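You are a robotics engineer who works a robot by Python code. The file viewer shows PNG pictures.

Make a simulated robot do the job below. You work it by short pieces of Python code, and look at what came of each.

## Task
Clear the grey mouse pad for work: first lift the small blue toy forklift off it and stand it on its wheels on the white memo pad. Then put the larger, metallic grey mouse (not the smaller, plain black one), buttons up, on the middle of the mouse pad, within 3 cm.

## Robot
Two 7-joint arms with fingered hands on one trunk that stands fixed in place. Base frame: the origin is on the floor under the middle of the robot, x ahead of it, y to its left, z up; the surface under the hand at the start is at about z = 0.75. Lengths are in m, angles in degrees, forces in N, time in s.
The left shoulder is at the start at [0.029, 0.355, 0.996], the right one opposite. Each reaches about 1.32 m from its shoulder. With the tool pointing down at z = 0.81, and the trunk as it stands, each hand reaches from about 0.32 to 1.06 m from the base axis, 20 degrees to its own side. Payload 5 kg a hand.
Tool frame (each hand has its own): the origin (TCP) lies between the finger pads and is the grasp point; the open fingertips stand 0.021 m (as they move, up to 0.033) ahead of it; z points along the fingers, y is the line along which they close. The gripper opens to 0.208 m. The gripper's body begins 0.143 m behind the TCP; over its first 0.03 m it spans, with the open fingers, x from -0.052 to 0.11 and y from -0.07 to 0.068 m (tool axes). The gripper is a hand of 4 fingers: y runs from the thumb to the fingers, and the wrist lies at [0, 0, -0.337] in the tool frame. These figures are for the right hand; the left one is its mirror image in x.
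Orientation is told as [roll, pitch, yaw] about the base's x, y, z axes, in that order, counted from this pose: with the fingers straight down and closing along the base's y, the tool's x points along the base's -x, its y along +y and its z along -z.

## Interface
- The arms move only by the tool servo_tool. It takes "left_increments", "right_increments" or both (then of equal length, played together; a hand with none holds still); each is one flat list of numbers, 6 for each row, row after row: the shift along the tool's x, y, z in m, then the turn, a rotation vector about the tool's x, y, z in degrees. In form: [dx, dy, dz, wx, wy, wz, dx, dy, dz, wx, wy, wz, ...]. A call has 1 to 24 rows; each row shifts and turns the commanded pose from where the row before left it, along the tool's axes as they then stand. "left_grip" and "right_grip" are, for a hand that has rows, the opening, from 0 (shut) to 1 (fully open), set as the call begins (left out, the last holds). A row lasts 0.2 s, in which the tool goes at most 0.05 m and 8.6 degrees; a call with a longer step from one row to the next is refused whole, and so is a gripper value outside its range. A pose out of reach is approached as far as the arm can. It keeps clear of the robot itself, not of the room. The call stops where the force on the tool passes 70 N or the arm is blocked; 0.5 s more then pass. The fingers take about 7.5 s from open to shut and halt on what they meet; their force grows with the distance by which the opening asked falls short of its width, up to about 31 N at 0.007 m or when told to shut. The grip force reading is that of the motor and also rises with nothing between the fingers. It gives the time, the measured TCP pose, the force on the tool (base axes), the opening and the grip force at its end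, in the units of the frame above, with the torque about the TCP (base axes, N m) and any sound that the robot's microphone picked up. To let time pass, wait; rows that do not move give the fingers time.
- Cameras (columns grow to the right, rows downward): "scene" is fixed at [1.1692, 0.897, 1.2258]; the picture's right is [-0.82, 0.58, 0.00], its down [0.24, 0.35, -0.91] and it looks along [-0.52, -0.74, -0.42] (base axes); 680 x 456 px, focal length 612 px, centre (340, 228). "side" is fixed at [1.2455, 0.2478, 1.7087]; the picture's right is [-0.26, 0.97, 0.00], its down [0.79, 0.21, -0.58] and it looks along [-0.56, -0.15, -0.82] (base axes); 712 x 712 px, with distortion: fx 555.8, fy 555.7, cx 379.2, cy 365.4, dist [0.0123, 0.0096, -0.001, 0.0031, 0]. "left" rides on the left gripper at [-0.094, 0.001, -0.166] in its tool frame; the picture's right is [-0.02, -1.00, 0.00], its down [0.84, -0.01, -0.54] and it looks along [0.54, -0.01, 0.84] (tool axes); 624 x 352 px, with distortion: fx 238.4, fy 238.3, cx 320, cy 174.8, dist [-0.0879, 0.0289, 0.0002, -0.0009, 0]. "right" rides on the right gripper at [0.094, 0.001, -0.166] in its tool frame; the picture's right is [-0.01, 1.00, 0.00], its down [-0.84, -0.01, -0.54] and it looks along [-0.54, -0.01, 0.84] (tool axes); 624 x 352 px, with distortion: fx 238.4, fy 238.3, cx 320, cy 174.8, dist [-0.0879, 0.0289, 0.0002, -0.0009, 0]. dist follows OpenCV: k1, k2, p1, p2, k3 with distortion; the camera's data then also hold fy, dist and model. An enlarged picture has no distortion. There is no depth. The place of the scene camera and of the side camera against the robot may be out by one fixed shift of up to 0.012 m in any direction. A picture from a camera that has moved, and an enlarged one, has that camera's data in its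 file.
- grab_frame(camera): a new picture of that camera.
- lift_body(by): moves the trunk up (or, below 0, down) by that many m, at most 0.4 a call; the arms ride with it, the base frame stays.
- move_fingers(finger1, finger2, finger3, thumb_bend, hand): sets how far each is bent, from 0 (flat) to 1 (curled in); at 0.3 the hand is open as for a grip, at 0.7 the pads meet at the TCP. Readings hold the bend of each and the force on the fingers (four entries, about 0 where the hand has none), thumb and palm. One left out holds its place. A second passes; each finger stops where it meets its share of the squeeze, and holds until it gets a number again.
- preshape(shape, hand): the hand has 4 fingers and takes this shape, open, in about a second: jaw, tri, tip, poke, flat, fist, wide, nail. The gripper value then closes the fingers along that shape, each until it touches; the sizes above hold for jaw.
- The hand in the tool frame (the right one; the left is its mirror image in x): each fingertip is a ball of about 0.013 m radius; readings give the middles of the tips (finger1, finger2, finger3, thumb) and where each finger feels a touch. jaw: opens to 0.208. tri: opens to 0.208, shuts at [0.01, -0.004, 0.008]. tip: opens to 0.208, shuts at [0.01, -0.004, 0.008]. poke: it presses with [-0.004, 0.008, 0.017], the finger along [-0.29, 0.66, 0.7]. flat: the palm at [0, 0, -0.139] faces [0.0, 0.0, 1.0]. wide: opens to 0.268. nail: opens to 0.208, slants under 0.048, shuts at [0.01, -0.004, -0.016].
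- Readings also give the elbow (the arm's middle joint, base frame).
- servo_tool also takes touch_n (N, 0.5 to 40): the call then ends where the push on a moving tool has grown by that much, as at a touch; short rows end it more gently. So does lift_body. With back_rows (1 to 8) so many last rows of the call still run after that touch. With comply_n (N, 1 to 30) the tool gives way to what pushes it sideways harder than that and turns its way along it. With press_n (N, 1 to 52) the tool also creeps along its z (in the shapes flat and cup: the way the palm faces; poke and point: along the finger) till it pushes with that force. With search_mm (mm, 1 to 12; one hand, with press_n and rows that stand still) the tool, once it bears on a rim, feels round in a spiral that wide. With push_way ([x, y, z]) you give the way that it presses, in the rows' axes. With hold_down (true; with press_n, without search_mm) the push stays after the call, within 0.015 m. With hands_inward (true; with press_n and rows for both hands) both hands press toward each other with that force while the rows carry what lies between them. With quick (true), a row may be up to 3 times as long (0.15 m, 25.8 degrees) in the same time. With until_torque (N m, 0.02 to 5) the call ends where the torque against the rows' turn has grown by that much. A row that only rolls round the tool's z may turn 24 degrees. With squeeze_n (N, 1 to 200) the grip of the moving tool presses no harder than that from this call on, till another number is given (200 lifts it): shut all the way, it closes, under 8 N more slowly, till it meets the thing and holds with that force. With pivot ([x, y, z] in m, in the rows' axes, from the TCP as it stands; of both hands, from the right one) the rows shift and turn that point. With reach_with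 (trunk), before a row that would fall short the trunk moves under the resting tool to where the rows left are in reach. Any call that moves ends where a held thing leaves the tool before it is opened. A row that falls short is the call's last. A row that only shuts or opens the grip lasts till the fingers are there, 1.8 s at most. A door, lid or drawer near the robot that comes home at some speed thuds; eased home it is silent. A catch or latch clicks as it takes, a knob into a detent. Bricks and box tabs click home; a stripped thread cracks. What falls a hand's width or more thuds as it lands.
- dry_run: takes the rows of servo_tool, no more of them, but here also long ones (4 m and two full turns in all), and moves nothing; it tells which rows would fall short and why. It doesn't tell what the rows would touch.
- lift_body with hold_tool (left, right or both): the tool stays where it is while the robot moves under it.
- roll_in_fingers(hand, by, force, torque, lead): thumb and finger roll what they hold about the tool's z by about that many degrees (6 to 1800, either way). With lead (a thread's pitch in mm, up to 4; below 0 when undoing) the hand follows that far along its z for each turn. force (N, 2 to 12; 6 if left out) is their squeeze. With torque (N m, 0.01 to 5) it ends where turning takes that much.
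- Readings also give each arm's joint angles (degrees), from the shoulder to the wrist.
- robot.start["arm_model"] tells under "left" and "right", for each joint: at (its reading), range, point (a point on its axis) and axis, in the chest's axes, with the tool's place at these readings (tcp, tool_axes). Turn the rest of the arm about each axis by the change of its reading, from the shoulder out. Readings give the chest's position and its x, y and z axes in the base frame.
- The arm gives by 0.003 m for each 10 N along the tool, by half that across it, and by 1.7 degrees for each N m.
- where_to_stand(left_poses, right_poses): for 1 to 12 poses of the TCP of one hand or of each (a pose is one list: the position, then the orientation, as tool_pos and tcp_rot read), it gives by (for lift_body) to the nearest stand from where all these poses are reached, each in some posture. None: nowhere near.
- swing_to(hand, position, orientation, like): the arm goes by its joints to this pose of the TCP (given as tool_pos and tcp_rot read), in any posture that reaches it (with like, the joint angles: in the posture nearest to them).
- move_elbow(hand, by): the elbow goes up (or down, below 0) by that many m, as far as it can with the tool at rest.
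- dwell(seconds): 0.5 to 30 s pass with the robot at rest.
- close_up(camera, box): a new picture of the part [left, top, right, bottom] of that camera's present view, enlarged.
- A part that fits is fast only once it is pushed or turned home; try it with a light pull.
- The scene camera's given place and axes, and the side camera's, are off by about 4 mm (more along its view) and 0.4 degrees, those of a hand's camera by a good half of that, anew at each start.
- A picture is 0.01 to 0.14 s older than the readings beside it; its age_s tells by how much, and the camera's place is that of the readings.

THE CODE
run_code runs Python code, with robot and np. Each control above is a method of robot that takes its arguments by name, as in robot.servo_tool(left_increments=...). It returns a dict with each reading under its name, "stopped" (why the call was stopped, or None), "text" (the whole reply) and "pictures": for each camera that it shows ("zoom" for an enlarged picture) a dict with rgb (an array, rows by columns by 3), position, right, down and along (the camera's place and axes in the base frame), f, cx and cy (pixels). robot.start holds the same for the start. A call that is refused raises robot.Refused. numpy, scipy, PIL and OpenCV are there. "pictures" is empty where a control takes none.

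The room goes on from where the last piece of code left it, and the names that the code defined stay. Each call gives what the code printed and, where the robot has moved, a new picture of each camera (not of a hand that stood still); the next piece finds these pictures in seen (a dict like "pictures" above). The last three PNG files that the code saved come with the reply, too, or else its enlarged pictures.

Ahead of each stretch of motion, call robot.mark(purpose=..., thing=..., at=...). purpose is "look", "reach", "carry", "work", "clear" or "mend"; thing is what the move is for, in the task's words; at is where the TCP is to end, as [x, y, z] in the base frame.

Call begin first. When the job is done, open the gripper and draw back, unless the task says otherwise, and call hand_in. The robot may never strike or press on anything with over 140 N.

Request:
begin()

```text
The code runs in /workdir/runs/start0.
time: 0.0
left_tool_pos: [0.5605, 0.5427, 1.0413]
left_tcp_rot: [0.0, 0.0, 21.3]
left_force: [-0.7, -0.8, 0.4]
left_wrist_torque: [0.0, 0.0, 0.02]
left_opening: 0.2078
left_finger_force: 0.0
left_shape: jaw
left_bend: [0.3, 0.3, 0.3, 0.3]
left_finger forces: [0.1, 0.0, 0.0, 0.0, 0.0, 0.1]
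left_fingertips: [[-0.0288, 0.1169, 0.0078], [0.0292, 0.1168, 0.0077], [0.0282, -0.1168, 0.0078], [-0.0294, -0.1169, 0.0079]]
left_joint angles: [-8.2, 132.0, 26.4, 101.2, -47.3, 91.9, -42.7]
left_elbow: [0.1247, 0.7238, 1.3377]
right_tool_pos: [0.6741, 0.0, 1.0273]
right_tcp_rot: [0.0, 0.0, 21.4]
right_force: [-0.1, -0.1, 0.2]
right_wrist_torque: [0.0, -0.05, -0.03]
right_opening: 0.2077
right_finger_force: 0.1
right_shape: jaw
right_bend: [0.3, 0.3, 0.3, 0.3]
right_finger forces: [0.0, 0.1, 0.0, 0.0, 0.0, 0.0]
right_fingertips: [[0.0282, 0.1157, 0.009], [-0.0285, 0.1163, 0.0095], [-0.0283, -0.1163, 0.0088], [0.0285, -0.1169, 0.0083]]
right_joint angles: [109.1, 8.0, -70.2, 74.8, 101.8, -115.2, -38.9]
right_elbow: [0.5135, -0.3933, 1.1574]
trunk travel left (down, up): [-0.374, 0.247]
chest position: [0.0098, -0.0001, 0.9969]
chest axes: [[0.9993, 0.0, -0.0362], [0.0, 1.0, 0.0], [0.0362, 0.0, 0.9993]]
at 0 s; pictures: scene, right, left, side
```

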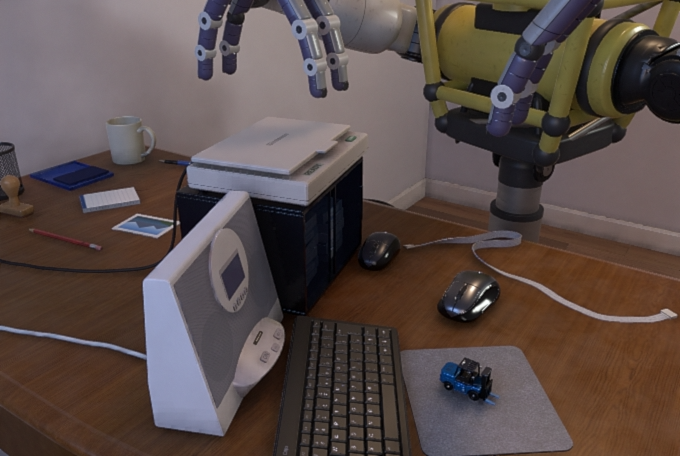

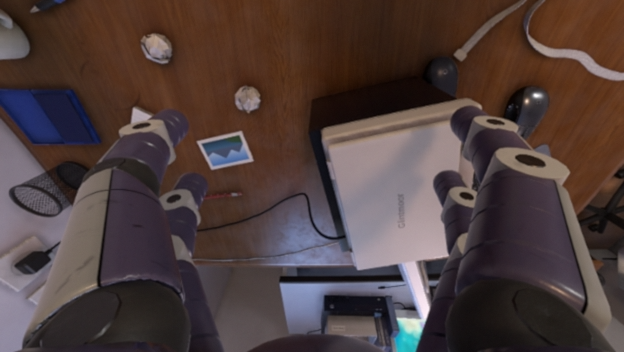

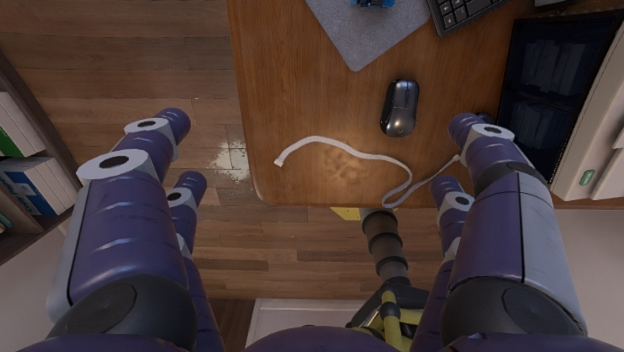

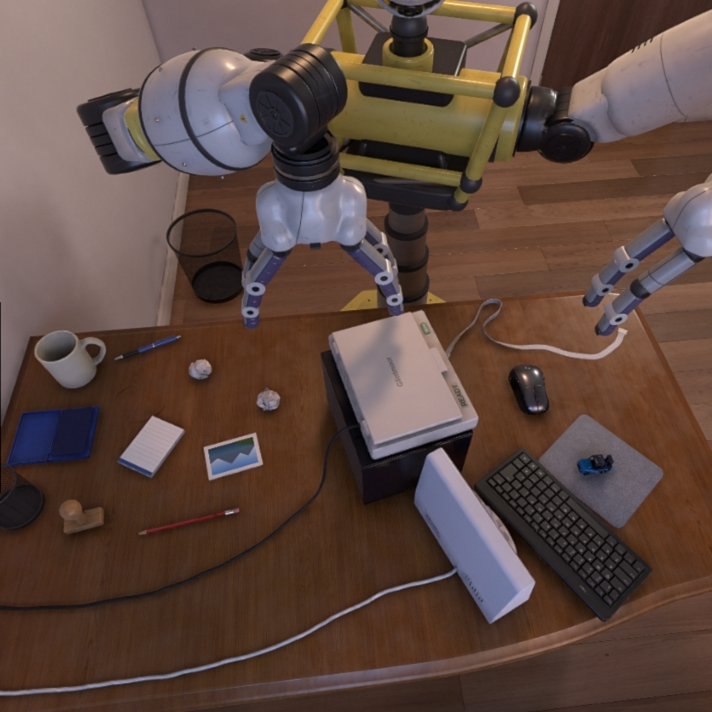

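```python
import json
S=robot.start
print(S.keys())
for c,p in S['pictures'].items():
    print(c,{k:(v if k!='rgb' else v.shape) for k,v in p.items()})
print(json.dumps(S['arm_model'],default=lambda x:x.tolist()))
from PIL import Image
def zoom(cam,box,name):
    r=robot.close_up(camera=cam,box=box)
    p=r['pictures']['zoom']
    Image.fromarray(p['rgb']).save(name+'.png')
    print(name,{k:(v if k!='rgb' else v.shape) for k,v in p.items()})
    return p
z1=zoom('scene',[420,335,520,425],'z1')
z2=zoom('side',[560,430,630,500],'z2')
z3=zoom('side',[100,395,210,495],'z3')
```

```text
dict_keys(['stopped', 'text', 'time', 'left_tool_pos', 'left_tcp_rot', 'left_force', 'left_wrist_torque', 'left_opening', 'left_finger_force', 'left_shape', 'left_bend', 'left_finger forces', 'left_fingertips', 'left_joint angles', 'left_elbow', 'right_tool_pos', 'right_tcp_rot', 'right_force', 'right_wrist_torque', 'right_opening', 'right_finger_force', 'right_shape', 'right_bend', 'right_finger forces', 'right_fingertips', 'right_joint angles', 'right_elbow', 'trunk travel left (down, up)', 'chest position', 'chest axes', 'pictures', 'arm_model'])
scene {'position': array([1.1692, 0.897 , 1.2258]), 'right': array([-0.8168,  0.5769,  0.    ]), 'down': array([ 0.2443,  0.3459, -0.9059]), 'along': array([-0.5226, -0.7399, -0.4235]), 'f': 612.2, 'cx': 340.0, 'cy': 228.0, 'age_s': 0.06, 'rgb': (456, 680, 3)}
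right {'position': array([ 0.5861, -0.0325,  1.1934]), 'right': array([-0.3499,  0.9368,  0.0017]), 'down': array([0.7901, 0.2941, 0.5378]), 'along': array([ 0.5033,  0.1895, -0.8431]), 'f': 238.4, 'cx': 320.0, 'cy': 174.8, 'fy': 238.3, 'dist': array([-0.0879,  0.0289,  0.0002, -0.0009,  0.    ]), 'model': 'radial', 'age_s': 0.048, 'rgb': (352, 624, 3)}
left {'position': array([0.6463, 0.5781, 1.2088]), 'right': array([ 3.782e-01, -9.257e-01, -7.000e-04]), 'down': array([-0.78  , -0.3191,  0.5383]), 'along': array([-0.4985, -0.2031, -0.8428]), 'f': 238.4, 'cx': 320.0, 'cy': 174.8, 'fy': 238.3, 'dist': array([-0.0879,  0.0289,  0.0002, -0.0009,  0.    ]), 'model': 'radial', 'age_s': 0.051, 'rgb': (352, 624, 3)}
side {'position': array([1.2455, 0.2478, 1.7087]), 'right': array([-0.255 ,  0.9669,  0.    ]), 'down': array([ 0.789 ,  0.2081, -0.578 ]), 'along': array([-0.5589, -0.1474, -0.816 ]), 'f': 555.8, 'cx': 379.2, 'cy': 365.4, 'fy': 555.7, 'dist': array([ 0.0123,  0.0096, -0.001 ,  0.0031,  0.    ]), 'model': 'radial', 'age_s': 0.094, 'rgb': (712, 712, 3)}
{"left": {"at": [-8.21, 132.04, 26.4, 101.23, -47.27, 91.9, -42.74], "range": [[-66.0, 170.0], [-23.0, 147.0], [-147.0, 147.0], [2.0, 144.0], [-164.0, 164.0], [-115.0, 115.0], [-172.0, 172.0]], "point": [[0.02, 0.2686, 0.0], [0.02, 0.3553, 0.0], [0.0347, 0.4689, 0.1013], [0.1035, 0.7227, 0.3451], [0.2488, 0.6819, 0.3807], [0.5358, 0.5423, 0.4018], [0.5378, 0.5423, 0.3469]], "axis": [[0.0, -1.0, 0.0], [0.9897, 0.0, -0.1428], [-0.0956, -0.7427, -0.6627], [0.3451, 0.5998, -0.7219], [-0.8972, 0.4367, -0.0661], [0.4366, 0.8995, 0.0161], [-0.0367, 0.0, 0.9993]], "slides": [false, false, false, false, false, false, false], "tcp": [0.5481, 0.5423, 0.0649], "tool_axes": [[-0.9307, -0.3641, -0.0342], [-0.3638, 0.9314, -0.0133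], [0.0367, 0.0, -0.9993]]}, "right": {"at": [109.1, 8.0, -70.22, 74.81, 101.8, -115.17, -38.88], "range": [[-66.0, 170.0], [-23.0, 147.0], [-147.0, 147.0], [2.0, 144.0], [-164.0, 164.0], [-115.0, 115.0], [-172.0, 172.0]], "point": [[0.02, -0.2686, 0.0], [0.02, -0.3553, 0.0], [0.1631, -0.3766, 0.0495], [0.4974, -0.3916, 0.1786], [0.5696, -0.2758, 0.2521], [0.652, 0.0002, 0.3912], [0.654, 0.0002, 0.3363]], "axis": [[0.0, -1.0, 0.0], [0.3272, 0.0, -0.945], [0.9358, -0.1391, 0.324], [-0.3524, -0.3351, 0.8738], [0.2577, 0.8628, 0.4349], [0.9527, -0.3019, 0.0345], [0.0362, 0.0, -0.9993]], "slides": [false, false, false, false, false, false, false], "tcp": [0.6642, 0.0002, 0.0543], "tool_axes": [[-0.931, -0.3634, -0.0337], [-0.3632, 0.9316, -0.0131], [0.0362, 0.0, -0.9993]]}}
z1 {'position': array([1.1692, 0.897 , 1.2258]), 'right': array([-0.8168,  0.5769,  0.    ]), 'down': array([ 0.2443,  0.3459, -0.9059]), 'along': array([-0.5226, -0.7399, -0.4235]), 'f': 3102.0, 'cx': -318.7, 'cy': -542.1, 'age_s': 0.06, 'rgb': (456, 680, 3)}
z2 {'position': array([1.2455, 0.2478, 1.7087]), 'right': array([-0.255 ,  0.9669,  0.    ]), 'down': array([ 0.789 ,  0.2081, -0.578 ]), 'along': array([-0.5589, -0.1474, -0.816 ]), 'f': 5667.8, 'cx': -1830.9, 'cy': -656.5, 'age_s': 0.094, 'rgb': (712, 712, 3)}
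z3 {'position': array([1.2455, 0.2478, 1.7087]), 'right': array([-0.255 ,  0.9669,  0.    ]), 'down': array([ 0.789 ,  0.2081, -0.578 ]), 'along': array([-0.5589, -0.1474, -0.816 ]), 'f': 3595.6, 'cx': 1808.3, 'cy': -159.7, 'age_s': 0.094, 'rgb': (712, 712, 3)}
at 0 s; pictures: z1.png, z2.png, z3.png
```

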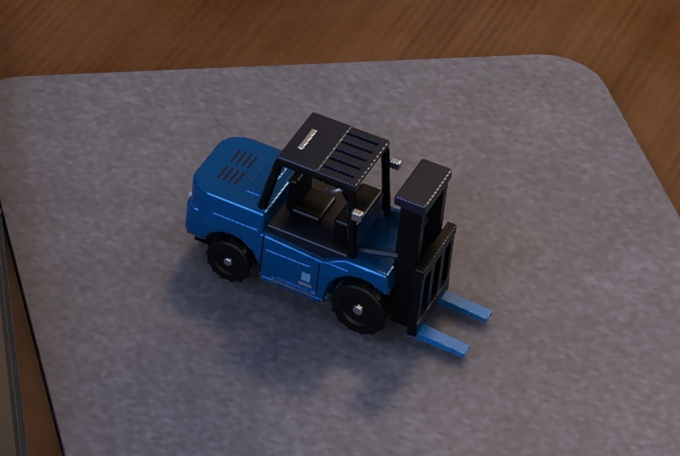

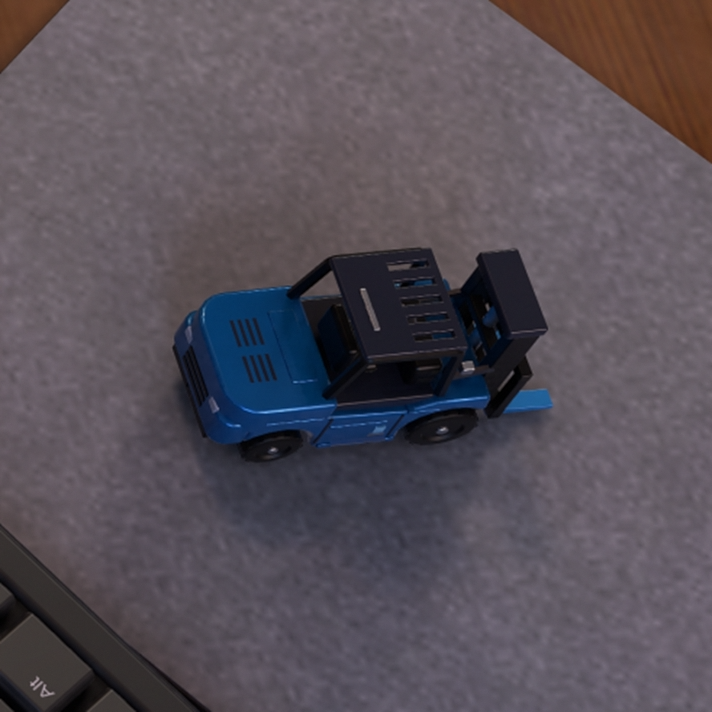

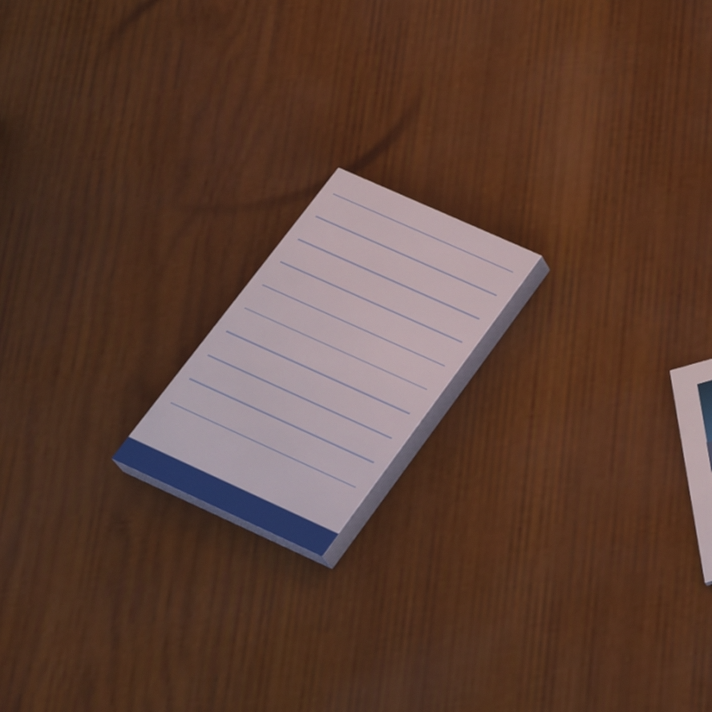

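```python
z4=zoom('scene',[420,255,520,335],'z4')
z5=zoom('side',[490,350,570,430],'z5')
z6=zoom('scene',[60,165,180,245],'z6')
```

```text
z4 {'position': array([1.1692, 0.897 , 1.2258]), 'right': array([-0.8168,  0.5769,  0.    ]), 'down': array([ 0.2443,  0.3459, -0.9059]), 'along': array([-0.5226, -0.7399, -0.4235]), 'f': 3489.7, 'cx': -401.0, 'cy': -153.9, 'age_s': 0.06, 'rgb': (456, 680, 3)}
z5 {'position': array([1.2455, 0.2478, 1.7087]), 'right': array([-0.255 ,  0.9669,  0.    ]), 'down': array([ 0.789 ,  0.2081, -0.578 ]), 'along': array([-0.5589, -0.1474, -0.816 ]), 'f': 4954.0, 'cx': -983.3, 'cy': 136.7, 'age_s': 0.094, 'rgb': (712, 712, 3)}
z6 {'position': array([1.1692, 0.897 , 1.2258]), 'right': array([-0.8168,  0.5769,  0.    ]), 'down': array([ 0.2443,  0.3459, -0.9059]), 'along': array([-0.5226, -0.7399, -0.4235]), 'f': 3469.3, 'cx': 1586.7, 'cy': 358.3, 'age_s': 0.06, 'rgb': (456, 680, 3)}
at 0 s; pictures: z4.png, z5.png, z6.png
```

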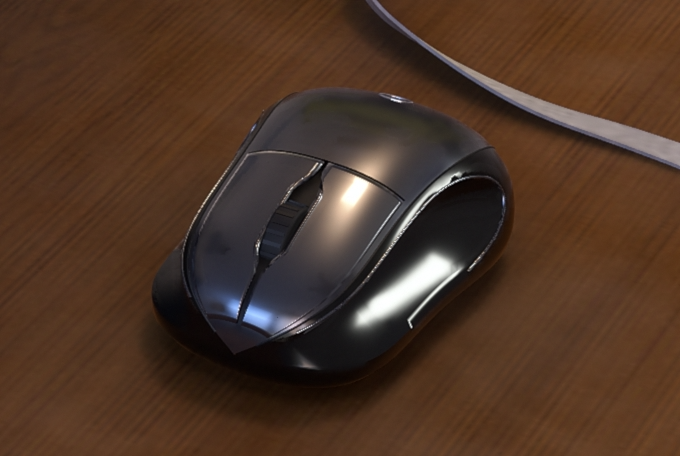

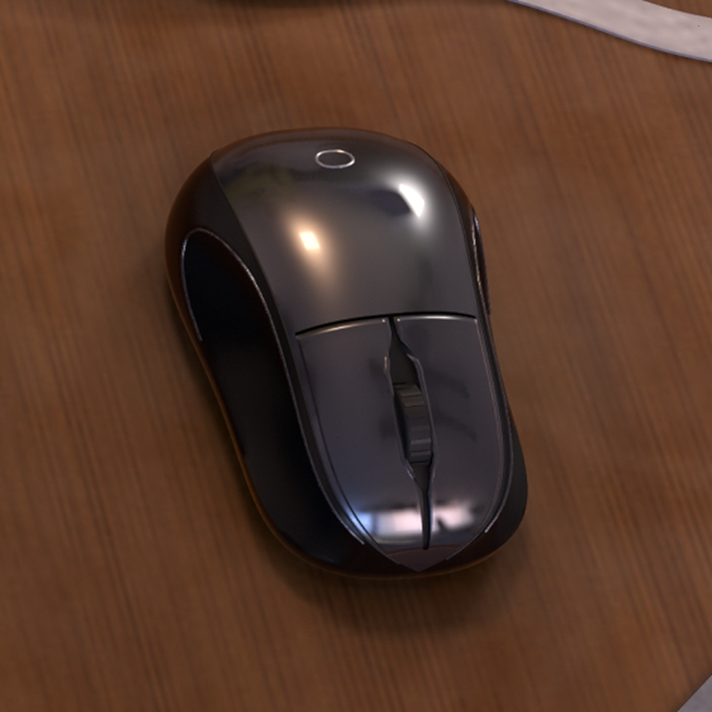

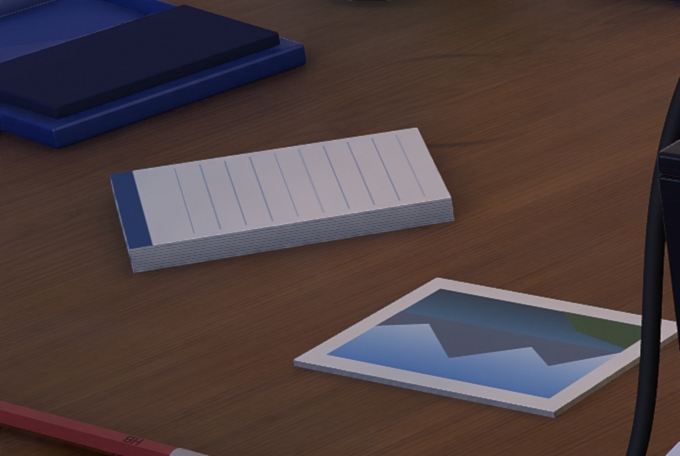

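```python
z7=zoom('scene',[380,320,590,456],'z7')
z8=zoom('side',[520,390,680,550],'z8')
z9=zoom('left',[290,0,520,150],'z9')
```

```text
z7 {'position': array([1.1692, 0.897 , 1.2258]), 'right': array([-0.8168,  0.5769,  0.    ]), 'down': array([ 0.2443,  0.3459, -0.9059]), 'along': array([-0.5226, -0.7399, -0.4235]), 'f': 1982.5, 'cx': -129.5, 'cy': -282.3, 'age_s': 0.06, 'rgb': (456, 680, 3)}
z8 {'position': array([1.2455, 0.2478, 1.7087]), 'right': array([-0.255 ,  0.9669,  0.    ]), 'down': array([ 0.789 ,  0.2081, -0.578 ]), 'along': array([-0.5589, -0.1474, -0.816 ]), 'f': 2479.7, 'cx': -621.4, 'cy': -109.6, 'age_s': 0.094, 'rgb': (712, 712, 3)}
z9 {'position': array([0.6463, 0.5781, 1.2088]), 'right': array([ 3.782e-01, -9.257e-01, -7.000e-04]), 'down': array([-0.78  , -0.3191,  0.5383]), 'along': array([-0.4985, -0.2031, -0.8428]), 'f': 512.3, 'cx': 114.4, 'cy': 403.5, 'age_s': 0.051, 'rgb': (350, 624, 3)}
at 0 s; pictures: z7.png, z8.png, z9.png
```

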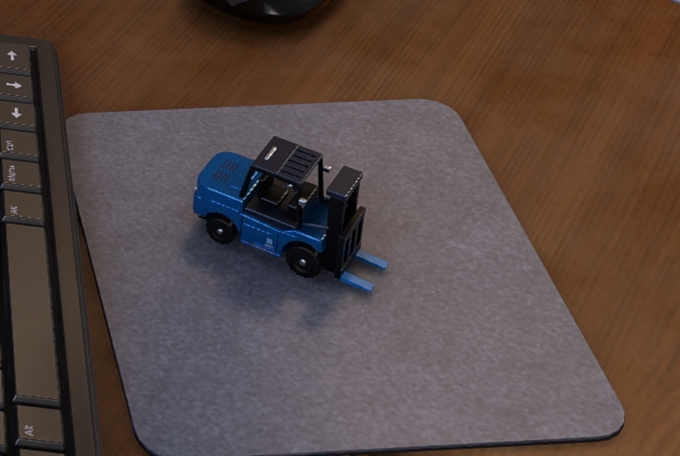

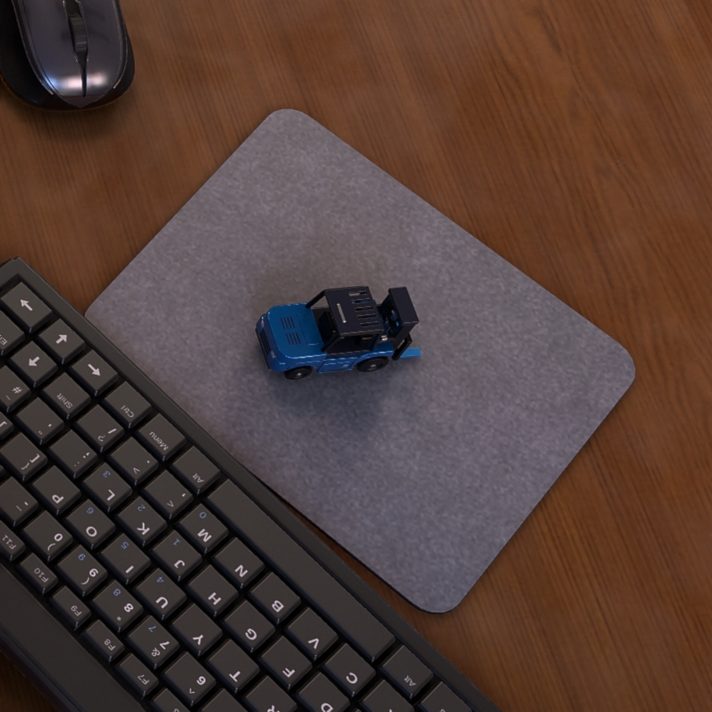

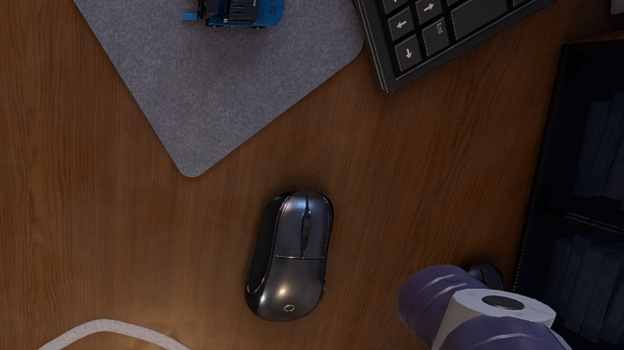

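```python
import cv2
from scipy.spatial.transform import Rotation as Rot, Slerp
np.set_printoptions(precision=4,suppress=True,linewidth=160)
def ray(p,uv):
    u,v=uv
    if 'dist' in p:
        K=np.array([[p['f'],0,p['cx']],[0,p['fy'],p['cy']],[0,0,1]])
        x,y=cv2.undistortPointsIter(np.array([[[u,v]]],float),K,np.array(p['dist']),None,None,(3,100,1e-9))[0,0]
    else:
        x,y=(u-p['cx'])/p['f'],(v-p['cy'])/p['f']
    d=x*p['right']+y*p['down']+p['along']
    return np.array(p['position']),d/np.linalg.norm(d)
def onz(p,uv,z):
    o,d=ray(p,uv); return o+d*(z-o[2])/d[2]
def tri(*obs):
    A=np.zeros((3,3));b=np.zeros(3);rs=[]
    for p,uv in obs:
        o,d=ray(p,uv);M=np.eye(3)-np.outer(d,d);A+=M;b+=M@o;rs.append((o,M))
    X=np.linalg.solve(A,b)
    return X,[round(float(np.linalg.norm(M@(X-o)))*1000,1) for o,M in rs]
def proj(p,X):
    X=np.atleast_2d(X)-p['position']
    c=np.stack([X@p['right'],X@p['down'],X@p['along']],1)
    K=np.array([[p['f'],0,p['cx']],[0,p.get('fy',p['f']),p['cy']],[0,0,1]])
    return cv2.projectPoints(c,np.zeros(3),np.zeros(3),K,np.array(p.get('dist',np.zeros(5))))[0][:,0]
print('forklift')
for n,a,b in [('rear hub',(228,262),(272,452)),('front hub',(358,310),(441,430)),('roof rear near',(277,157),(364,358)),('roof rear far',(315,113),(331,256)),('roof front far',(389,140),(430,248)),('roof front near',(354,186),(466,348)),('fork tip near',(464,353),(552,405)),('mast rear near',(396,197),(511,333)),('mast front far',(452,168),(517,249)),('mast front near',(425,208),(548,328)),('lamp',(357,215),(467,368))]:
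    print(n,*tri((z1,a),(z2,b)))
print('memo')
for n,a,b in [('a',(110,174),(112,459)),('b',(417,127),(338,168)),('c',(452,197),(543,256)),('d',(129,249),(324,557)),('c bot',(454,220),(550,269)),('d bot',(133,272),(332,569)),('photo',(437,278),(670,370))]:
    print(n,*tri((z6,a),(z3,b)))
print('mouse')
for n,a,b,c in [('logo',(396,98),(335,158),(289,308)),('split',(326,162),(391,316),(302,258)),('nose',(236,353),(420,571),(306,194))]:
    print(n,*tri((z4,a),(z5,b)),*tri((z4,a),(z5,b),(z9,c)))
print('pad')
print(tri((z7,(443,102)),(z8,(288,108))),tri((z7,(443,102)),(z8,(288,108)),(z9,(191,177))))
print(tri((z7,(621,430)),(z8,(635,372))))
```

```text
forklift
rear hub [0.736  0.5053 0.7561] [2.2, 2.2]
front hub [0.7241 0.5345 0.7566] [2.2, 2.2]
roof rear near [0.7303 0.5117 0.7874] [2.1, 2.1]
roof rear far [0.7116 0.5052 0.7874] [2.1, 2.1]
roof front far [0.7054 0.5222 0.7876] [2.0, 2.0]
roof front near [0.7238 0.529  0.7875] [2.1, 2.1]
fork tip near [0.7116 0.5551 0.7526] [2.2, 2.2]
mast rear near [0.7186 0.5367 0.7871] [2.1, 2.1]
mast front far [0.7015 0.5373 0.7875] [1.9, 1.9]
mast front near [0.716 0.543 0.787] [2.2, 2.2]
lamp [0.7242 0.5312 0.7811] [2.2, 2.2]
memo
a [ 0.9358 -0.3374  0.7648] [2.4, 2.4]
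b [ 0.8318 -0.3215  0.7643] [2.2, 2.2]
c [ 0.8436 -0.2481  0.7641] [2.3, 2.3]
d [ 0.9479 -0.264   0.7647] [2.7, 2.7]
c bot [ 0.8436 -0.2487  0.7554] [2.6, 2.6]
d bot [ 0.9479 -0.2648  0.756 ] [2.7, 2.7]
photo [ 0.8661 -0.1988  0.7568] [2.7, 2.7]
mouse
logo [0.5448 0.372  0.7861] [1.6, 1.6] [0.5454 0.3723 0.7865] [1.5, 1.9, 0.5]
split [0.5871 0.3881 0.7891] [1.8, 1.8] [0.5877 0.3881 0.7895] [1.7, 2.0, 0.4]
nose [0.6321 0.4056 0.7594] [1.9, 1.9] [0.631  0.4039 0.7593] [2.3, 2.5, 2.8]
pad
(array([0.6035, 0.4959, 0.7515]), [1.9, 1.9]) (array([0.6046, 0.4952, 0.7525]), [1.9, 2.3, 1.8])
(array([0.693 , 0.6436, 0.7479]), [1.1, 1.1])
at 0 s; pictures: none, as the robot has not moved
```

```python
R0=np.diag([-1.,1,-1])
def Rof(rpy): return Rot.from_euler('xyz',rpy,degrees=True).as_matrix()@R0
def rpyof(R): return Rot.from_matrix(R@R0.T).as_euler('xyz',degrees=True)
def Rz(a): return Rot.from_euler('z',a,degrees=True).as_matrix()
F=[0.720,0.517,0.775]; M=[0.89,-0.293,0.785]
for hand in ['left','right']:
    for name,P,yaws in [('F',F,[111,-69]),('M',M,[-9,171,-45,135])]:
        for yaw in yaws:
            for pitch in [0,-20,20]:
                try:
                    r=robot.where_to_stand(**{hand+'_poses':[P+[0,pitch,yaw]]})
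                    print(hand,name,yaw,pitch,r['text'].replace('\n',' | '))
                except Exception as e: print(e)
```

```text
left F 111 0 by: 0.0
left F 111 -20 by: 0.0
left F 111 20 by: 0.0
left F -69 0 by: 0.0
left F -69 -20 by: 0.0
left F -69 20 by: 0.0
left M -9 0 by: None
left M -9 -20 by: None
left M -9 20 by: None
left M 171 0 by: None
left M 171 -20 by: None
left M 171 20 by: None
left M -45 0 by: None
left M -45 -20 by: None
left M -45 20 by: None
left M 135 0 by: None
left M 135 -20 by: None
left M 135 20 by: None
right F 111 0 by: None
right F 111 -20 by: None
right F 111 20 by: None
right F -69 0 by: None
right F -69 -20 by: None
right F -69 20 by: None
right M -9 0 by: 0.0
right M -9 -20 by: 0.0
right M -9 20 by: None
right M 171 0 by: 0.0
right M 171 -20 by: None
right M 171 20 by: 0.0
right M -45 0 by: 0.0
right M -45 -20 by: 0.0
right M -45 20 by: None
right M 135 0 by: 0.0
right M 135 -20 by: None
right M 135 20 by: 0.0
at 0 s; pictures: scene, side
```

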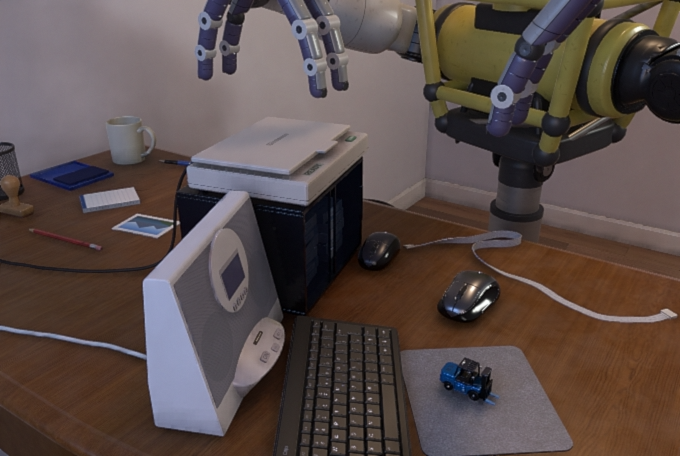

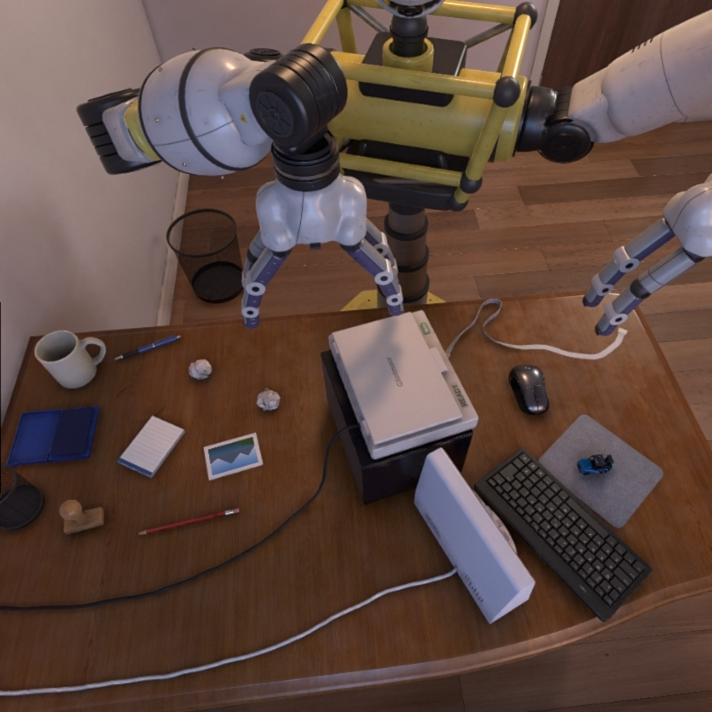

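```python
def Rtilt(az,tilt,flip=False):
    # fingers lean by tilt toward azimuth az; closing line level. flip False: tool -x is on the upper side
    R=Rof([0,-tilt,az])
    return R@Rz(180) if flip else R
for flip in [False,True]:
  for az in [-37,-50]:
    for tilt in [25,30,35,40,45,50,55,60]:
        R=Rtilt(az,tilt,flip)
        out=[]
        for P in [M,[0.878,-0.283,0.785]]:
            r=robot.where_to_stand(left_poses=[list(P)+list(rpyof(R))]); out.append(r['text'])
        print(flip,az,tilt,R[:,2],out)
AM=S['arm_model']
def fk(hand,q,st=S):
    m=AM[hand];Rr=np.eye(3);t=np.zeros(3);pts=[]
    for i in range(7):
        p=np.array(m['point'][i]);a=np.array(m['axis'][i]);a/=np.linalg.norm(a)
        pts.append(Rr@p+t)
        Ri=Rot.from_rotvec(a*np.radians(q[i]-m['at'][i])).as_matrix()
        t=t+Rr@(p-Ri@p);Rr=Rr@Ri
    C=np.array(st['chest axes']).T;c=np.array(st['chest position'])
    return C@(Rr@np.array(m['tcp'])+t)+c, C@Rr@np.array(m['tool_axes']).T, np.array(pts)@C.T+c
for h in ['left','right']:
    print(fk(h,S[h+'_joint angles']))
```

```text
False -37 25 [ 0.3375 -0.2543 -0.9063] ['by: None', 'by: 0.2']
False -37 30 [ 0.3993 -0.3009 -0.866 ] ['by: 0.1', 'by: 0.1']
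False -37 35 [ 0.4581 -0.3452 -0.8192] ['by: 0.1', 'by: 0.1']
False -37 40 [ 0.5134 -0.3868 -0.766 ] ['by: 0.1', 'by: 0.1']
False -37 45 [ 0.5647 -0.4255 -0.7071] ['by: 0.1', 'by: 0.1']
False -37 50 [ 0.6118 -0.461  -0.6428] ['by: 0.1', 'by: 0.1']
False -37 55 [ 0.6542 -0.493  -0.5736] ['by: 0.1', 'by: 0.1']
False -37 60 [ 0.6916 -0.5212 -0.5   ] ['by: 0.0', 'by: 0.0']
False -50 25 [ 0.2717 -0.3237 -0.9063] ['by: None', 'by: 0.1']
False -50 30 [ 0.3214 -0.383  -0.866 ] ['by: 0.1', 'by: 0.1']
False -50 35 [ 0.3687 -0.4394 -0.8192] ['by: 0.1', 'by: 0.1']
False -50 40 [ 0.4132 -0.4924 -0.766 ] ['by: 0.1', 'by: 0.1']
False -50 45 [ 0.4545 -0.5417 -0.7071] ['by: 0.1', 'by: 0.1']
False -50 50 [ 0.4924 -0.5868 -0.6428] ['by: 0.1', 'by: 0.1']
False -50 55 [ 0.5265 -0.6275 -0.5736] ['by: 0.1', 'by: 0.0']
False -50 60 [ 0.5567 -0.6634 -0.5   ] ['by: 0.0', 'by: 0.0']
True -37 25 [ 0.3375 -0.2543 -0.9063] ['by: None', 'by: 0.2']
True -37 30 [ 0.3993 -0.3009 -0.866 ] ['by: 0.1', 'by: 0.1']
True -37 35 [ 0.4581 -0.3452 -0.8192] ['by: 0.1', 'by: 0.1']
True -37 40 [ 0.5134 -0.3868 -0.766 ] ['by: 0.1', 'by: 0.1']
True -37 45 [ 0.5647 -0.4255 -0.7071] ['by: 0.1', 'by: 0.1']
True -37 50 [ 0.6118 -0.461  -0.6428] ['by: 0.1', 'by: 0.1']
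True -37 55 [ 0.6542 -0.493  -0.5736] ['by: 0.1', 'by: 0.1']
True -37 60 [ 0.6916 -0.5212 -0.5   ] ['by: 0.0', 'by: 0.0']
True -50 25 [ 0.2717 -0.3237 -0.9063] ['by: None', 'by: 0.1']
True -50 30 [ 0.3214 -0.383  -0.866 ] ['by: 0.1', 'by: 0.1']
True -50 35 [ 0.3687 -0.4394 -0.8192] ['by: 0.1', 'by: 0.1']
True -50 40 [ 0.4132 -0.4924 -0.766 ] ['by: 0.1', 'by: 0.1']
True -50 45 [ 0.4545 -0.5417 -0.7071] ['by: 0.1', 'by: 0.1']
True -50 50 [ 0.4924 -0.5868 -0.6428] ['by: 0.1', 'by: 0.1']
True -50 55 [ 0.5265 -0.6275 -0.5736] ['by: 0.1', 'by: 0.0']
True -50 60 [ 0.5567 -0.6634 -0.5   ] ['by: 0.0', 'by: 0.0']
(array([0.5601, 0.5426, 1.042 ]), array([[-0.9308, -0.3652,  0.0012],
       [-0.3652,  0.931 , -0.0004],
       [-0.001 , -0.0007, -0.9999]]), array([[0.0298, 0.2685, 0.9962],
       [0.0298, 0.3552, 0.9962],
       [0.0481, 0.4689, 1.0968],
       [0.1256, 0.7228, 1.3378],
       [0.2721, 0.6821, 1.3682],
       [0.5597, 0.5427, 1.3792],
       [0.5598, 0.5427, 1.3242]]))
(array([ 0.6755, -0.    ,  1.0273]), array([[-0.9315, -0.3637, -0.0002],
       [-0.3637,  0.9315, -0.0001],
       [ 0.0002,  0.    , -0.9999]]), array([[ 0.0298, -0.2687,  0.9962],
       [ 0.0298, -0.3554,  0.9962],
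       [ 0.1746, -0.3767,  1.0405],
       [ 0.5133, -0.3917,  1.1574],
       [ 0.5881, -0.2759,  1.2283],
       [ 0.6755,  0.    ,  1.3644],
       [ 0.6755,  0.    ,  1.3095]]))
at 0 s; pictures: scene, side
```

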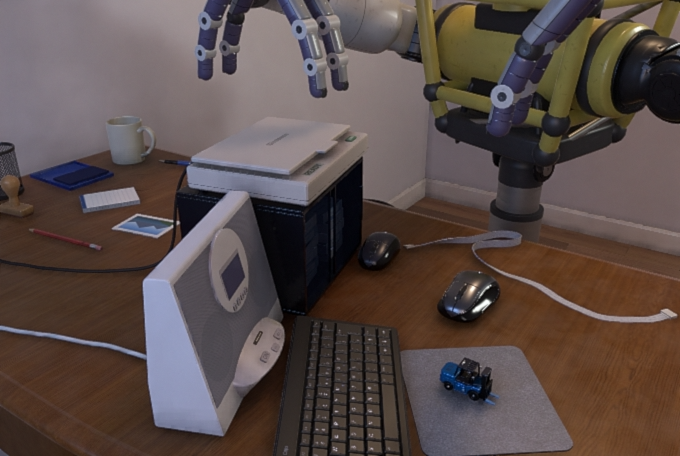

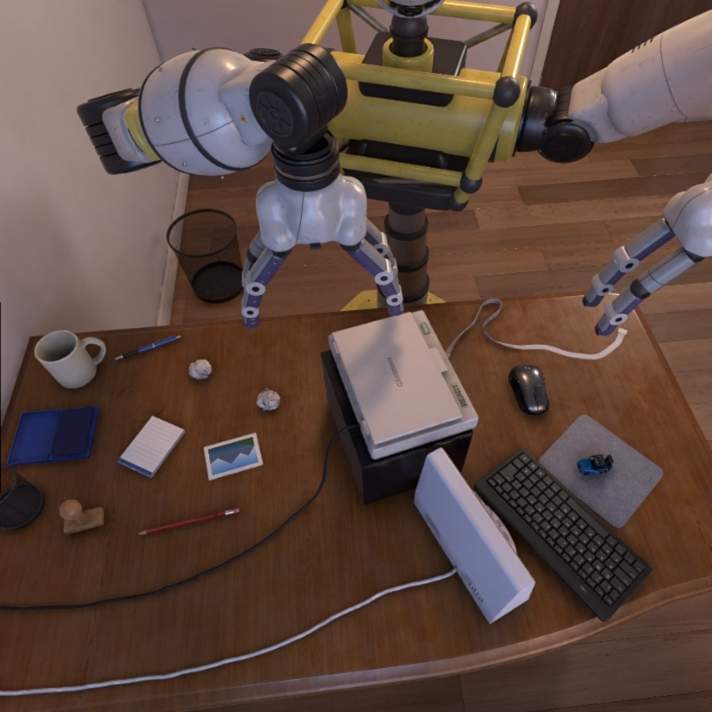

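```python
P=S['pictures']
print('wall',onz(P['side'],(168,322),0),onz(P['side'],(188,180),0))
print('table right',onz(P['side'],(30,337),.75),onz(P['side'],(0,425),.75),'near edge',onz(P['side'],(636,291),.75))
print('scanner',tri((P['scene'],(267,117)),(P['side'],(331,333))),tri((P['scene'],(190,160)),(P['side'],(374,445))),tri((P['scene'],(367,134)),(P['side'],(423,311))))
print('speaker',tri((P['scene'],(245,193)),(P['side'],(441,448))),tri((P['scene'],(168,283)),(P['side'],(534,582))))
za=zoom('scene',[170,0,370,110],'za')
zb=zoom('side',[220,140,430,350],'zb')
zc=zoom('scene',[435,350,505,410],'zc')
```

```text
wall [ 0.0855 -0.9303  0.    ] [-0.7648 -1.2573  0.    ]
table right [ 0.7109 -0.6844  0.75  ] [ 0.9174 -0.608   0.75  ] near edge [0.2332 0.5956 0.75  ]
scanner (array([0.693 , 0.016 , 0.9644]), [1.6, 1.6]) (array([0.8798, 0.1422, 0.9617]), [2.6, 2.6]) (array([0.5928, 0.1562, 0.9518]), [1.0, 1.0])
speaker (array([0.8483, 0.2392, 0.9391]), [3.5, 3.5]) (array([1.0096, 0.3963, 0.9364]), [3.7, 3.7])
za {'position': array([1.1692, 0.897 , 1.2258]), 'right': array([-0.8168,  0.5769,  0.    ]), 'down': array([ 0.2443,  0.3459, -0.9059]), 'along': array([-0.5226, -0.7399, -0.4235]), 'f': 2081.6, 'cx': 578.0, 'cy': 775.2, 'age_s': 0.06, 'rgb': (456, 680, 3)}
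zb {'position': array([1.2455, 0.2478, 1.7087]), 'right': array([-0.255 ,  0.9669,  0.    ]), 'down': array([ 0.789 ,  0.2081, -0.578 ]), 'along': array([-0.5589, -0.1474, -0.816 ]), 'f': 1883.1, 'cx': 540.1, 'cy': 762.7, 'age_s': 0.094, 'rgb': (712, 712, 3)}
zc {'position': array([1.1692, 0.897 , 1.2258]), 'right': array([-0.8168,  0.5769,  0.    ]), 'down': array([ 0.2443,  0.3459, -0.9059]), 'along': array([-0.5226, -0.7399, -0.4235]), 'f': 4652.9, 'cx': -648.0, 'cy': -927.2, 'age_s': 0.06, 'rgb': (456, 680, 3)}
at 0 s; pictures: za.png, zb.png, zc.png
```

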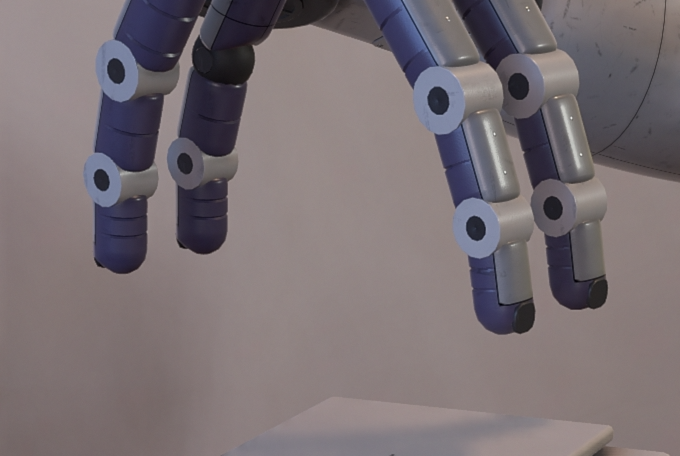

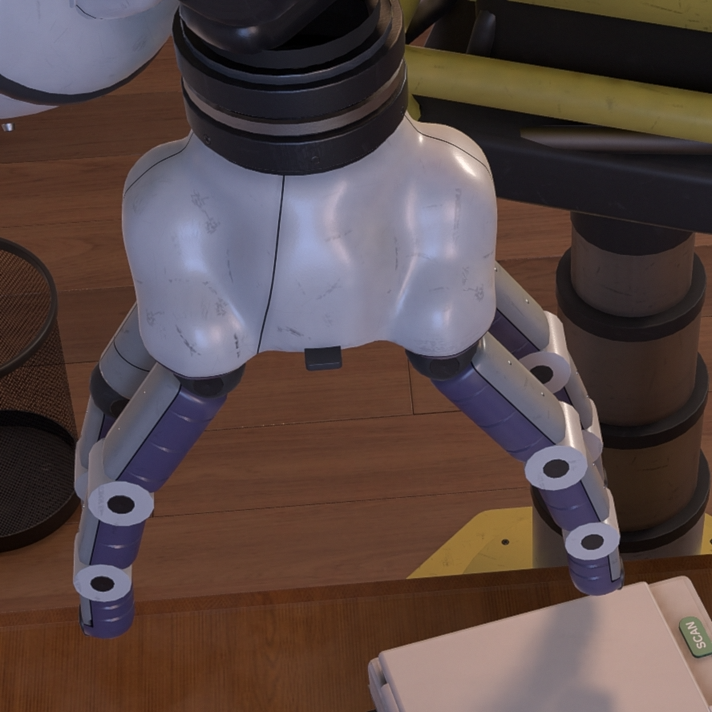

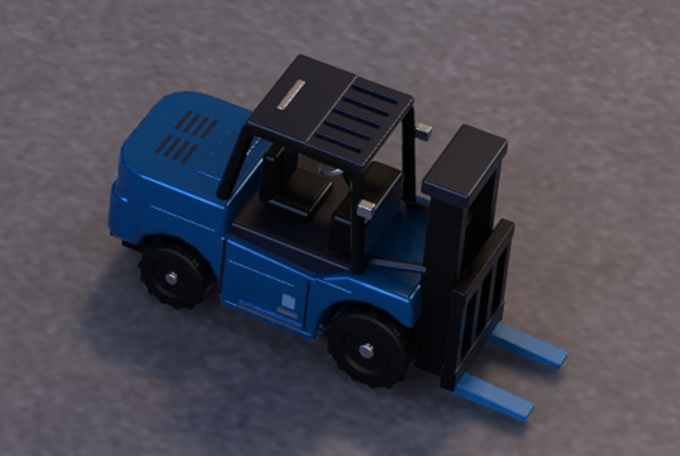

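```python
last=dict(S)
def upd(r):
    for k,v in r.items():
        if k!='pictures': last[k]=v
    return r
def pose(h): return np.array(last[h+'_tool_pos']),Rof(last[h+'_tcp_rot'])
def rows_from(p0,Ra,poses):
    out=[]
    for p,R in poses:
        out+=list(Ra.T@(p-p0))+list(Rot.from_matrix(Ra.T@R).as_rotvec(degrees=True))
        p0,Ra=p,R
    return [float(x) for x in out]
def line(p0,Ra,p1,Rb,n=None,step=0.04,ang=7,ease=False):
    a=np.degrees(Rot.from_matrix(Ra.T@Rb).magnitude())
    if n is None: n=max(1,int(np.ceil(max(np.linalg.norm(p1-p0)/step,a/ang))))
    sl=Slerp([0,1],Rot.from_matrix([Ra,Rb]))
    ts=prof(n) if ease else np.arange(1,n+1)/n
    return [(p0+(p1-p0)*t,sl(min(t,1)).as_matrix()) for t in ts]
def prof(n):
    w=np.minimum(1,np.minimum((np.arange(n)+1)/3,(n-np.arange(n))/3)); return np.clip(np.cumsum(w)/w.sum(),0,1)
# forklift frame
roof=np.array([[0.7303,0.5117,0.7874],[0.7116,0.5052,0.7874],[0.7054,0.5222,0.7876],[0.7238,0.529,0.7875]])
c=roof.mean(0); fw=(roof[2]+roof[3]-roof[0]-roof[1]);print(c,np.degrees(np.arctan2(fw[1],fw[0])))
RF=Rz(110.7)
for n,a,b in [('rear hub',(228,262),(272,452)),('front hub',(358,310),(441,430)),('fork tip near',(464,353),(552,405)),('mast rear near',(396,197),(511,333)),('mast front near',(425,208),(548,328)),('lamp',(357,215),(467,368)),('rear pillar foot',(263,207),(328,396)),('side top rear',(264,233),(333,416)),('side bot rear',(261,278),(313,447)),('side bot front',(321,301),(389,441))]:
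    print(n,(RF.T@(tri((z1,a),(z2,b))[0]-c))*1000)
pl,Rl=pose('left')
for flip in [True,False]:
    Rg=Rtilt(-69.3,35,flip)
    pin=np.array([-0.029 if flip else 0.029,0,0.012])
    g=np.array([c[0],c[1],0.778])-Rg@pin
    Rm=Rtilt(-45,35,flip); m=np.array([0.89,-0.293,0.79])-Rm@pin
    r=robot.dry_run(left_increments=rows_from(pl,Rl,line(pl,Rl,g+[0,0,0.06],Rg)+[(g,Rg)]))
    print(flip,r['text'],[k for k in r])
    print(robot.where_to_stand(left_poses=[list(m)+list(rpyof(Rm)),list(m+[0,0,0.1])+list(rpyof(Rm))])['text'])
```

```text
[0.7178 0.517  0.7875] 110.31769615172708
rear hub [-17.4096 -12.9429 -31.3469]
front hub [ 14.1284 -12.1105 -30.8915]
fork tip near [ 37.8234  -7.7284 -34.8835]
mast rear near [18.154  -7.7034 -0.4156]
mast front near [24.9402 -7.5022 -0.4717]
lamp [ 10.9863 -11.0136  -6.3614]
rear pillar foot [-11.3998 -10.1921 -14.739 ]
side top rear [ -9.6092 -12.1467 -19.8426]
side bot rear [ -9.2644 -12.3453 -32.5359]
side bot front [  5.1507 -12.239  -32.7056]
True every row is in reach
left fingertips at the last pose, as now bent (base frame): [[0.606, 0.477, 0.782], [0.623, 0.433, 0.815], [0.842, 0.516, 0.815], [0.825, 0.56, 0.782]] ['stopped', 'text', 'every row is in reach', 'left fingertips at the last pose, as now bent (base frame)', 'pictures']
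by: 0.2
False every row is in reach
left fingertips at the last pose, as now bent (base frame): [[0.842, 0.516, 0.815], [0.825, 0.56, 0.782], [0.606, 0.477, 0.782], [0.623, 0.433, 0.815]] ['stopped', 'text', 'every row is in reach', 'left fingertips at the last pose, as now bent (base frame)', 'pictures']
by: 0.2
at 0 s; pictures: scene, side
```

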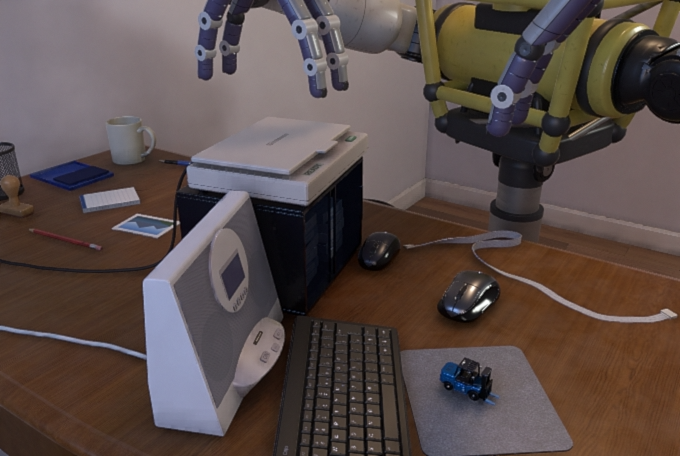

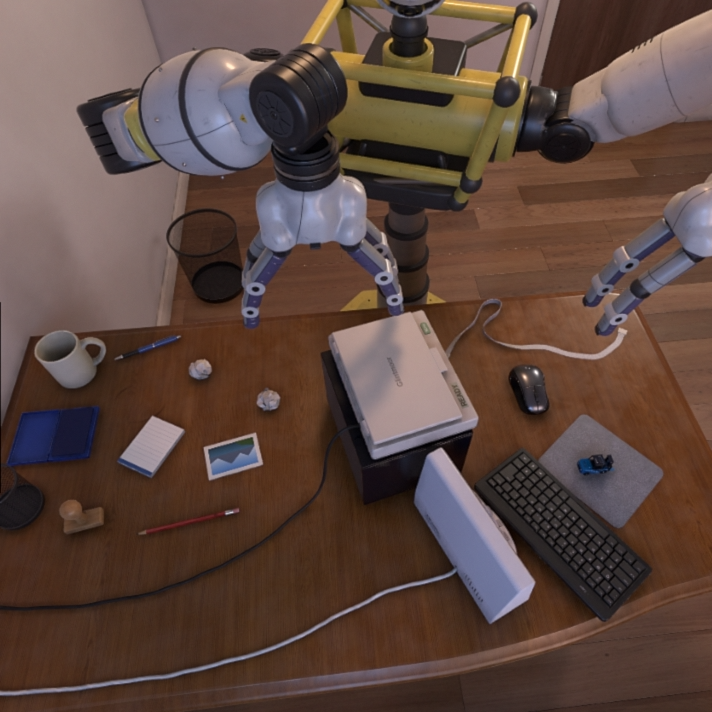

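```python
flip=True
pin=np.array([-0.029,0,0.012])
for tilt in [35,40,45]:
  for az in [-30,-40,-50,-60]:
    Rm=Rtilt(az,tilt,flip)
    out=[]
    for Pp in [[0.89,-0.293,0.785],[0.89,-0.293,0.82],[0.89,-0.293,0.86],[0.86,-0.2,0.92],[0.82,-0.05,1.02],[0.78,0.15,1.04],[0.91,-0.31,0.80]]:
        m=np.array(Pp)-Rm@pin
        out.append(robot.where_to_stand(left_poses=[list(m)+list(rpyof(Rm))])['text'][4:])
    print(tilt,az,out)
from scipy.optimize import least_squares
def ik(hand,p,R,q0,st,w=1e-4):
    lo,hi=np.array(AM[hand]['range']).T
    def f(q):
        a,B,_=fk(hand,q,st)
        return np.r_[a-p,0.3*Rot.from_matrix(B@R.T).as_rotvec(),w*np.radians(q-q0)*10]
    r=least_squares(f,np.clip(q0,lo+1e-3,hi-1e-3),bounds=(lo,hi))
    return r.x,np.linalg.norm(r.fun[:6])
for tilt in [35,40]:
    q=np.array(S['left_joint angles'])
    Rg=Rtilt(-69.3,tilt,flip); g=np.array([c[0],c[1],0.778])-Rg@pin
    for p,R in line(pl,Rl,g,Rg): q,e=ik('left',p,R,q,S)
    print('grasp',q.round(),e,fk('left',q)[2][3])
    st={'chest axes':np.eye(3),'chest position':[0,0,1.22]}
    p0=g+[0,0,.22];Ra=Rg
    for Pp,az in [([0.75,0.35,1.05],-65),([0.82,-0.05,1.04],-52),([0.86,-0.2,0.92],-47),([0.89,-0.293,0.82],-45),([0.89,-0.293,0.785],-45)]:
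        Rb=Rtilt(az,tilt,flip);p1=np.array(Pp)-Rb@pin
        for p,R in line(p0,Ra,p1,Rb): q,e=ik('left',p,R,q,st)
        print(Pp,q.round(),round(e,4),fk('left',q,st)[2][[3,5]].ravel())
        p0,Ra=p1,Rb
```

```text
35 -30 ['0.1', '0.2', '0.2', '-0.3', '-0.3', '0.0', 'None']
35 -40 ['0.1', '0.2', '0.2', '-0.3', '-0.3', '0.0', 'None']
35 -50 ['0.1', '0.2', '0.2', '-0.3', '-0.3', '0.0', 'None']
35 -60 ['0.1', '0.2', '0.2', '0.2', '0.1', '0.0', 'None']
40 -30 ['0.1', '0.1', '0.2', '-0.3', '-0.3', '0.0', '0.2']
40 -40 ['0.1', '0.2', '0.2', '-0.3', '-0.3', '0.0', '0.1']
40 -50 ['0.1', '0.2', '0.2', '0.2', '0.0', '0.0', '0.1']
40 -60 ['0.1', '0.2', '0.2', '0.2', '0.0', '0.0', '0.1']
45 -30 ['0.1', '0.1', '0.2', '0.2', '-0.3', '0.0', '0.1']
45 -40 ['0.1', '0.1', '0.2', '0.2', '-0.3', '0.0', '0.1']
45 -50 ['0.1', '0.2', '0.2', '0.2', '0.0', '0.0', '0.1']
45 -60 ['0.1', '0.1', '0.2', '0.2', '0.0', '0.0', '0.1']
grasp [-29. 127.  13.  96. -22.  52.  15.] 4.955992254323305e-07 [0.2202 0.7579 1.2464]
[0.75, 0.35, 1.05] [-33. 141.  20. 100. -15.  41.  28.] 0.0 [0.2709 0.6659 1.5388 0.6754 0.51   1.3526]
[0.82, -0.05, 1.04] [-66. 147.  70. 104. -84.  36. 110.] 0.0909 [0.4329 0.6035 1.3901 0.6586 0.1954 1.3181]
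[0.86, -0.2, 0.92] [ -66.  147.   61.  109. -101.   21.  129.] 0.2494 [0.4339 0.6055 1.3847 0.6309 0.2048 1.2321]
[0.89, -0.293, 0.82] [ -66.  147.   57.  111. -111.   16.  139.] 0.37 [0.4342 0.6068 1.382  0.6206 0.2165 1.1935]
[0.89, -0.293, 0.785] [ -66.  147.   55.  111. -113.   15.  141.] 0.384 [0.4342 0.6074 1.381  0.6182 0.2227 1.1788]
grasp [-29. 123.  14.  96. -19.  52.  12.] 4.918515079525086e-07 [0.2077 0.777  1.223 ]
[0.75, 0.35, 1.05] [-34. 137.  21. 101. -13.  39.  24.] 0.0 [0.26   0.6928 1.5192 0.6646 0.5333 1.336 ]
[0.82, -0.05, 1.04] [-66. 147.  69. 104. -88.  33. 113.] 0.0749 [0.4331 0.6037 1.3894 0.6551 0.1955 1.3075]
[0.86, -0.2, 0.92] [ -66.  147.   60.  110. -107.   19.  134.] 0.2389 [0.434  0.6057 1.3842 0.6276 0.2061 1.2248]
[0.89, -0.293, 0.82] [ -66.  147.   56.  111. -118.   15.  146.] 0.3619 [0.4342 0.607  1.3817 0.618  0.2177 1.1885]
[0.89, -0.293, 0.785] [ -66.  147.   54.  112. -121.   14.  148.] 0.3763 [0.4343 0.6075 1.3807 0.6156 0.2241 1.174 ]
at 0 s; pictures: scene, side
```

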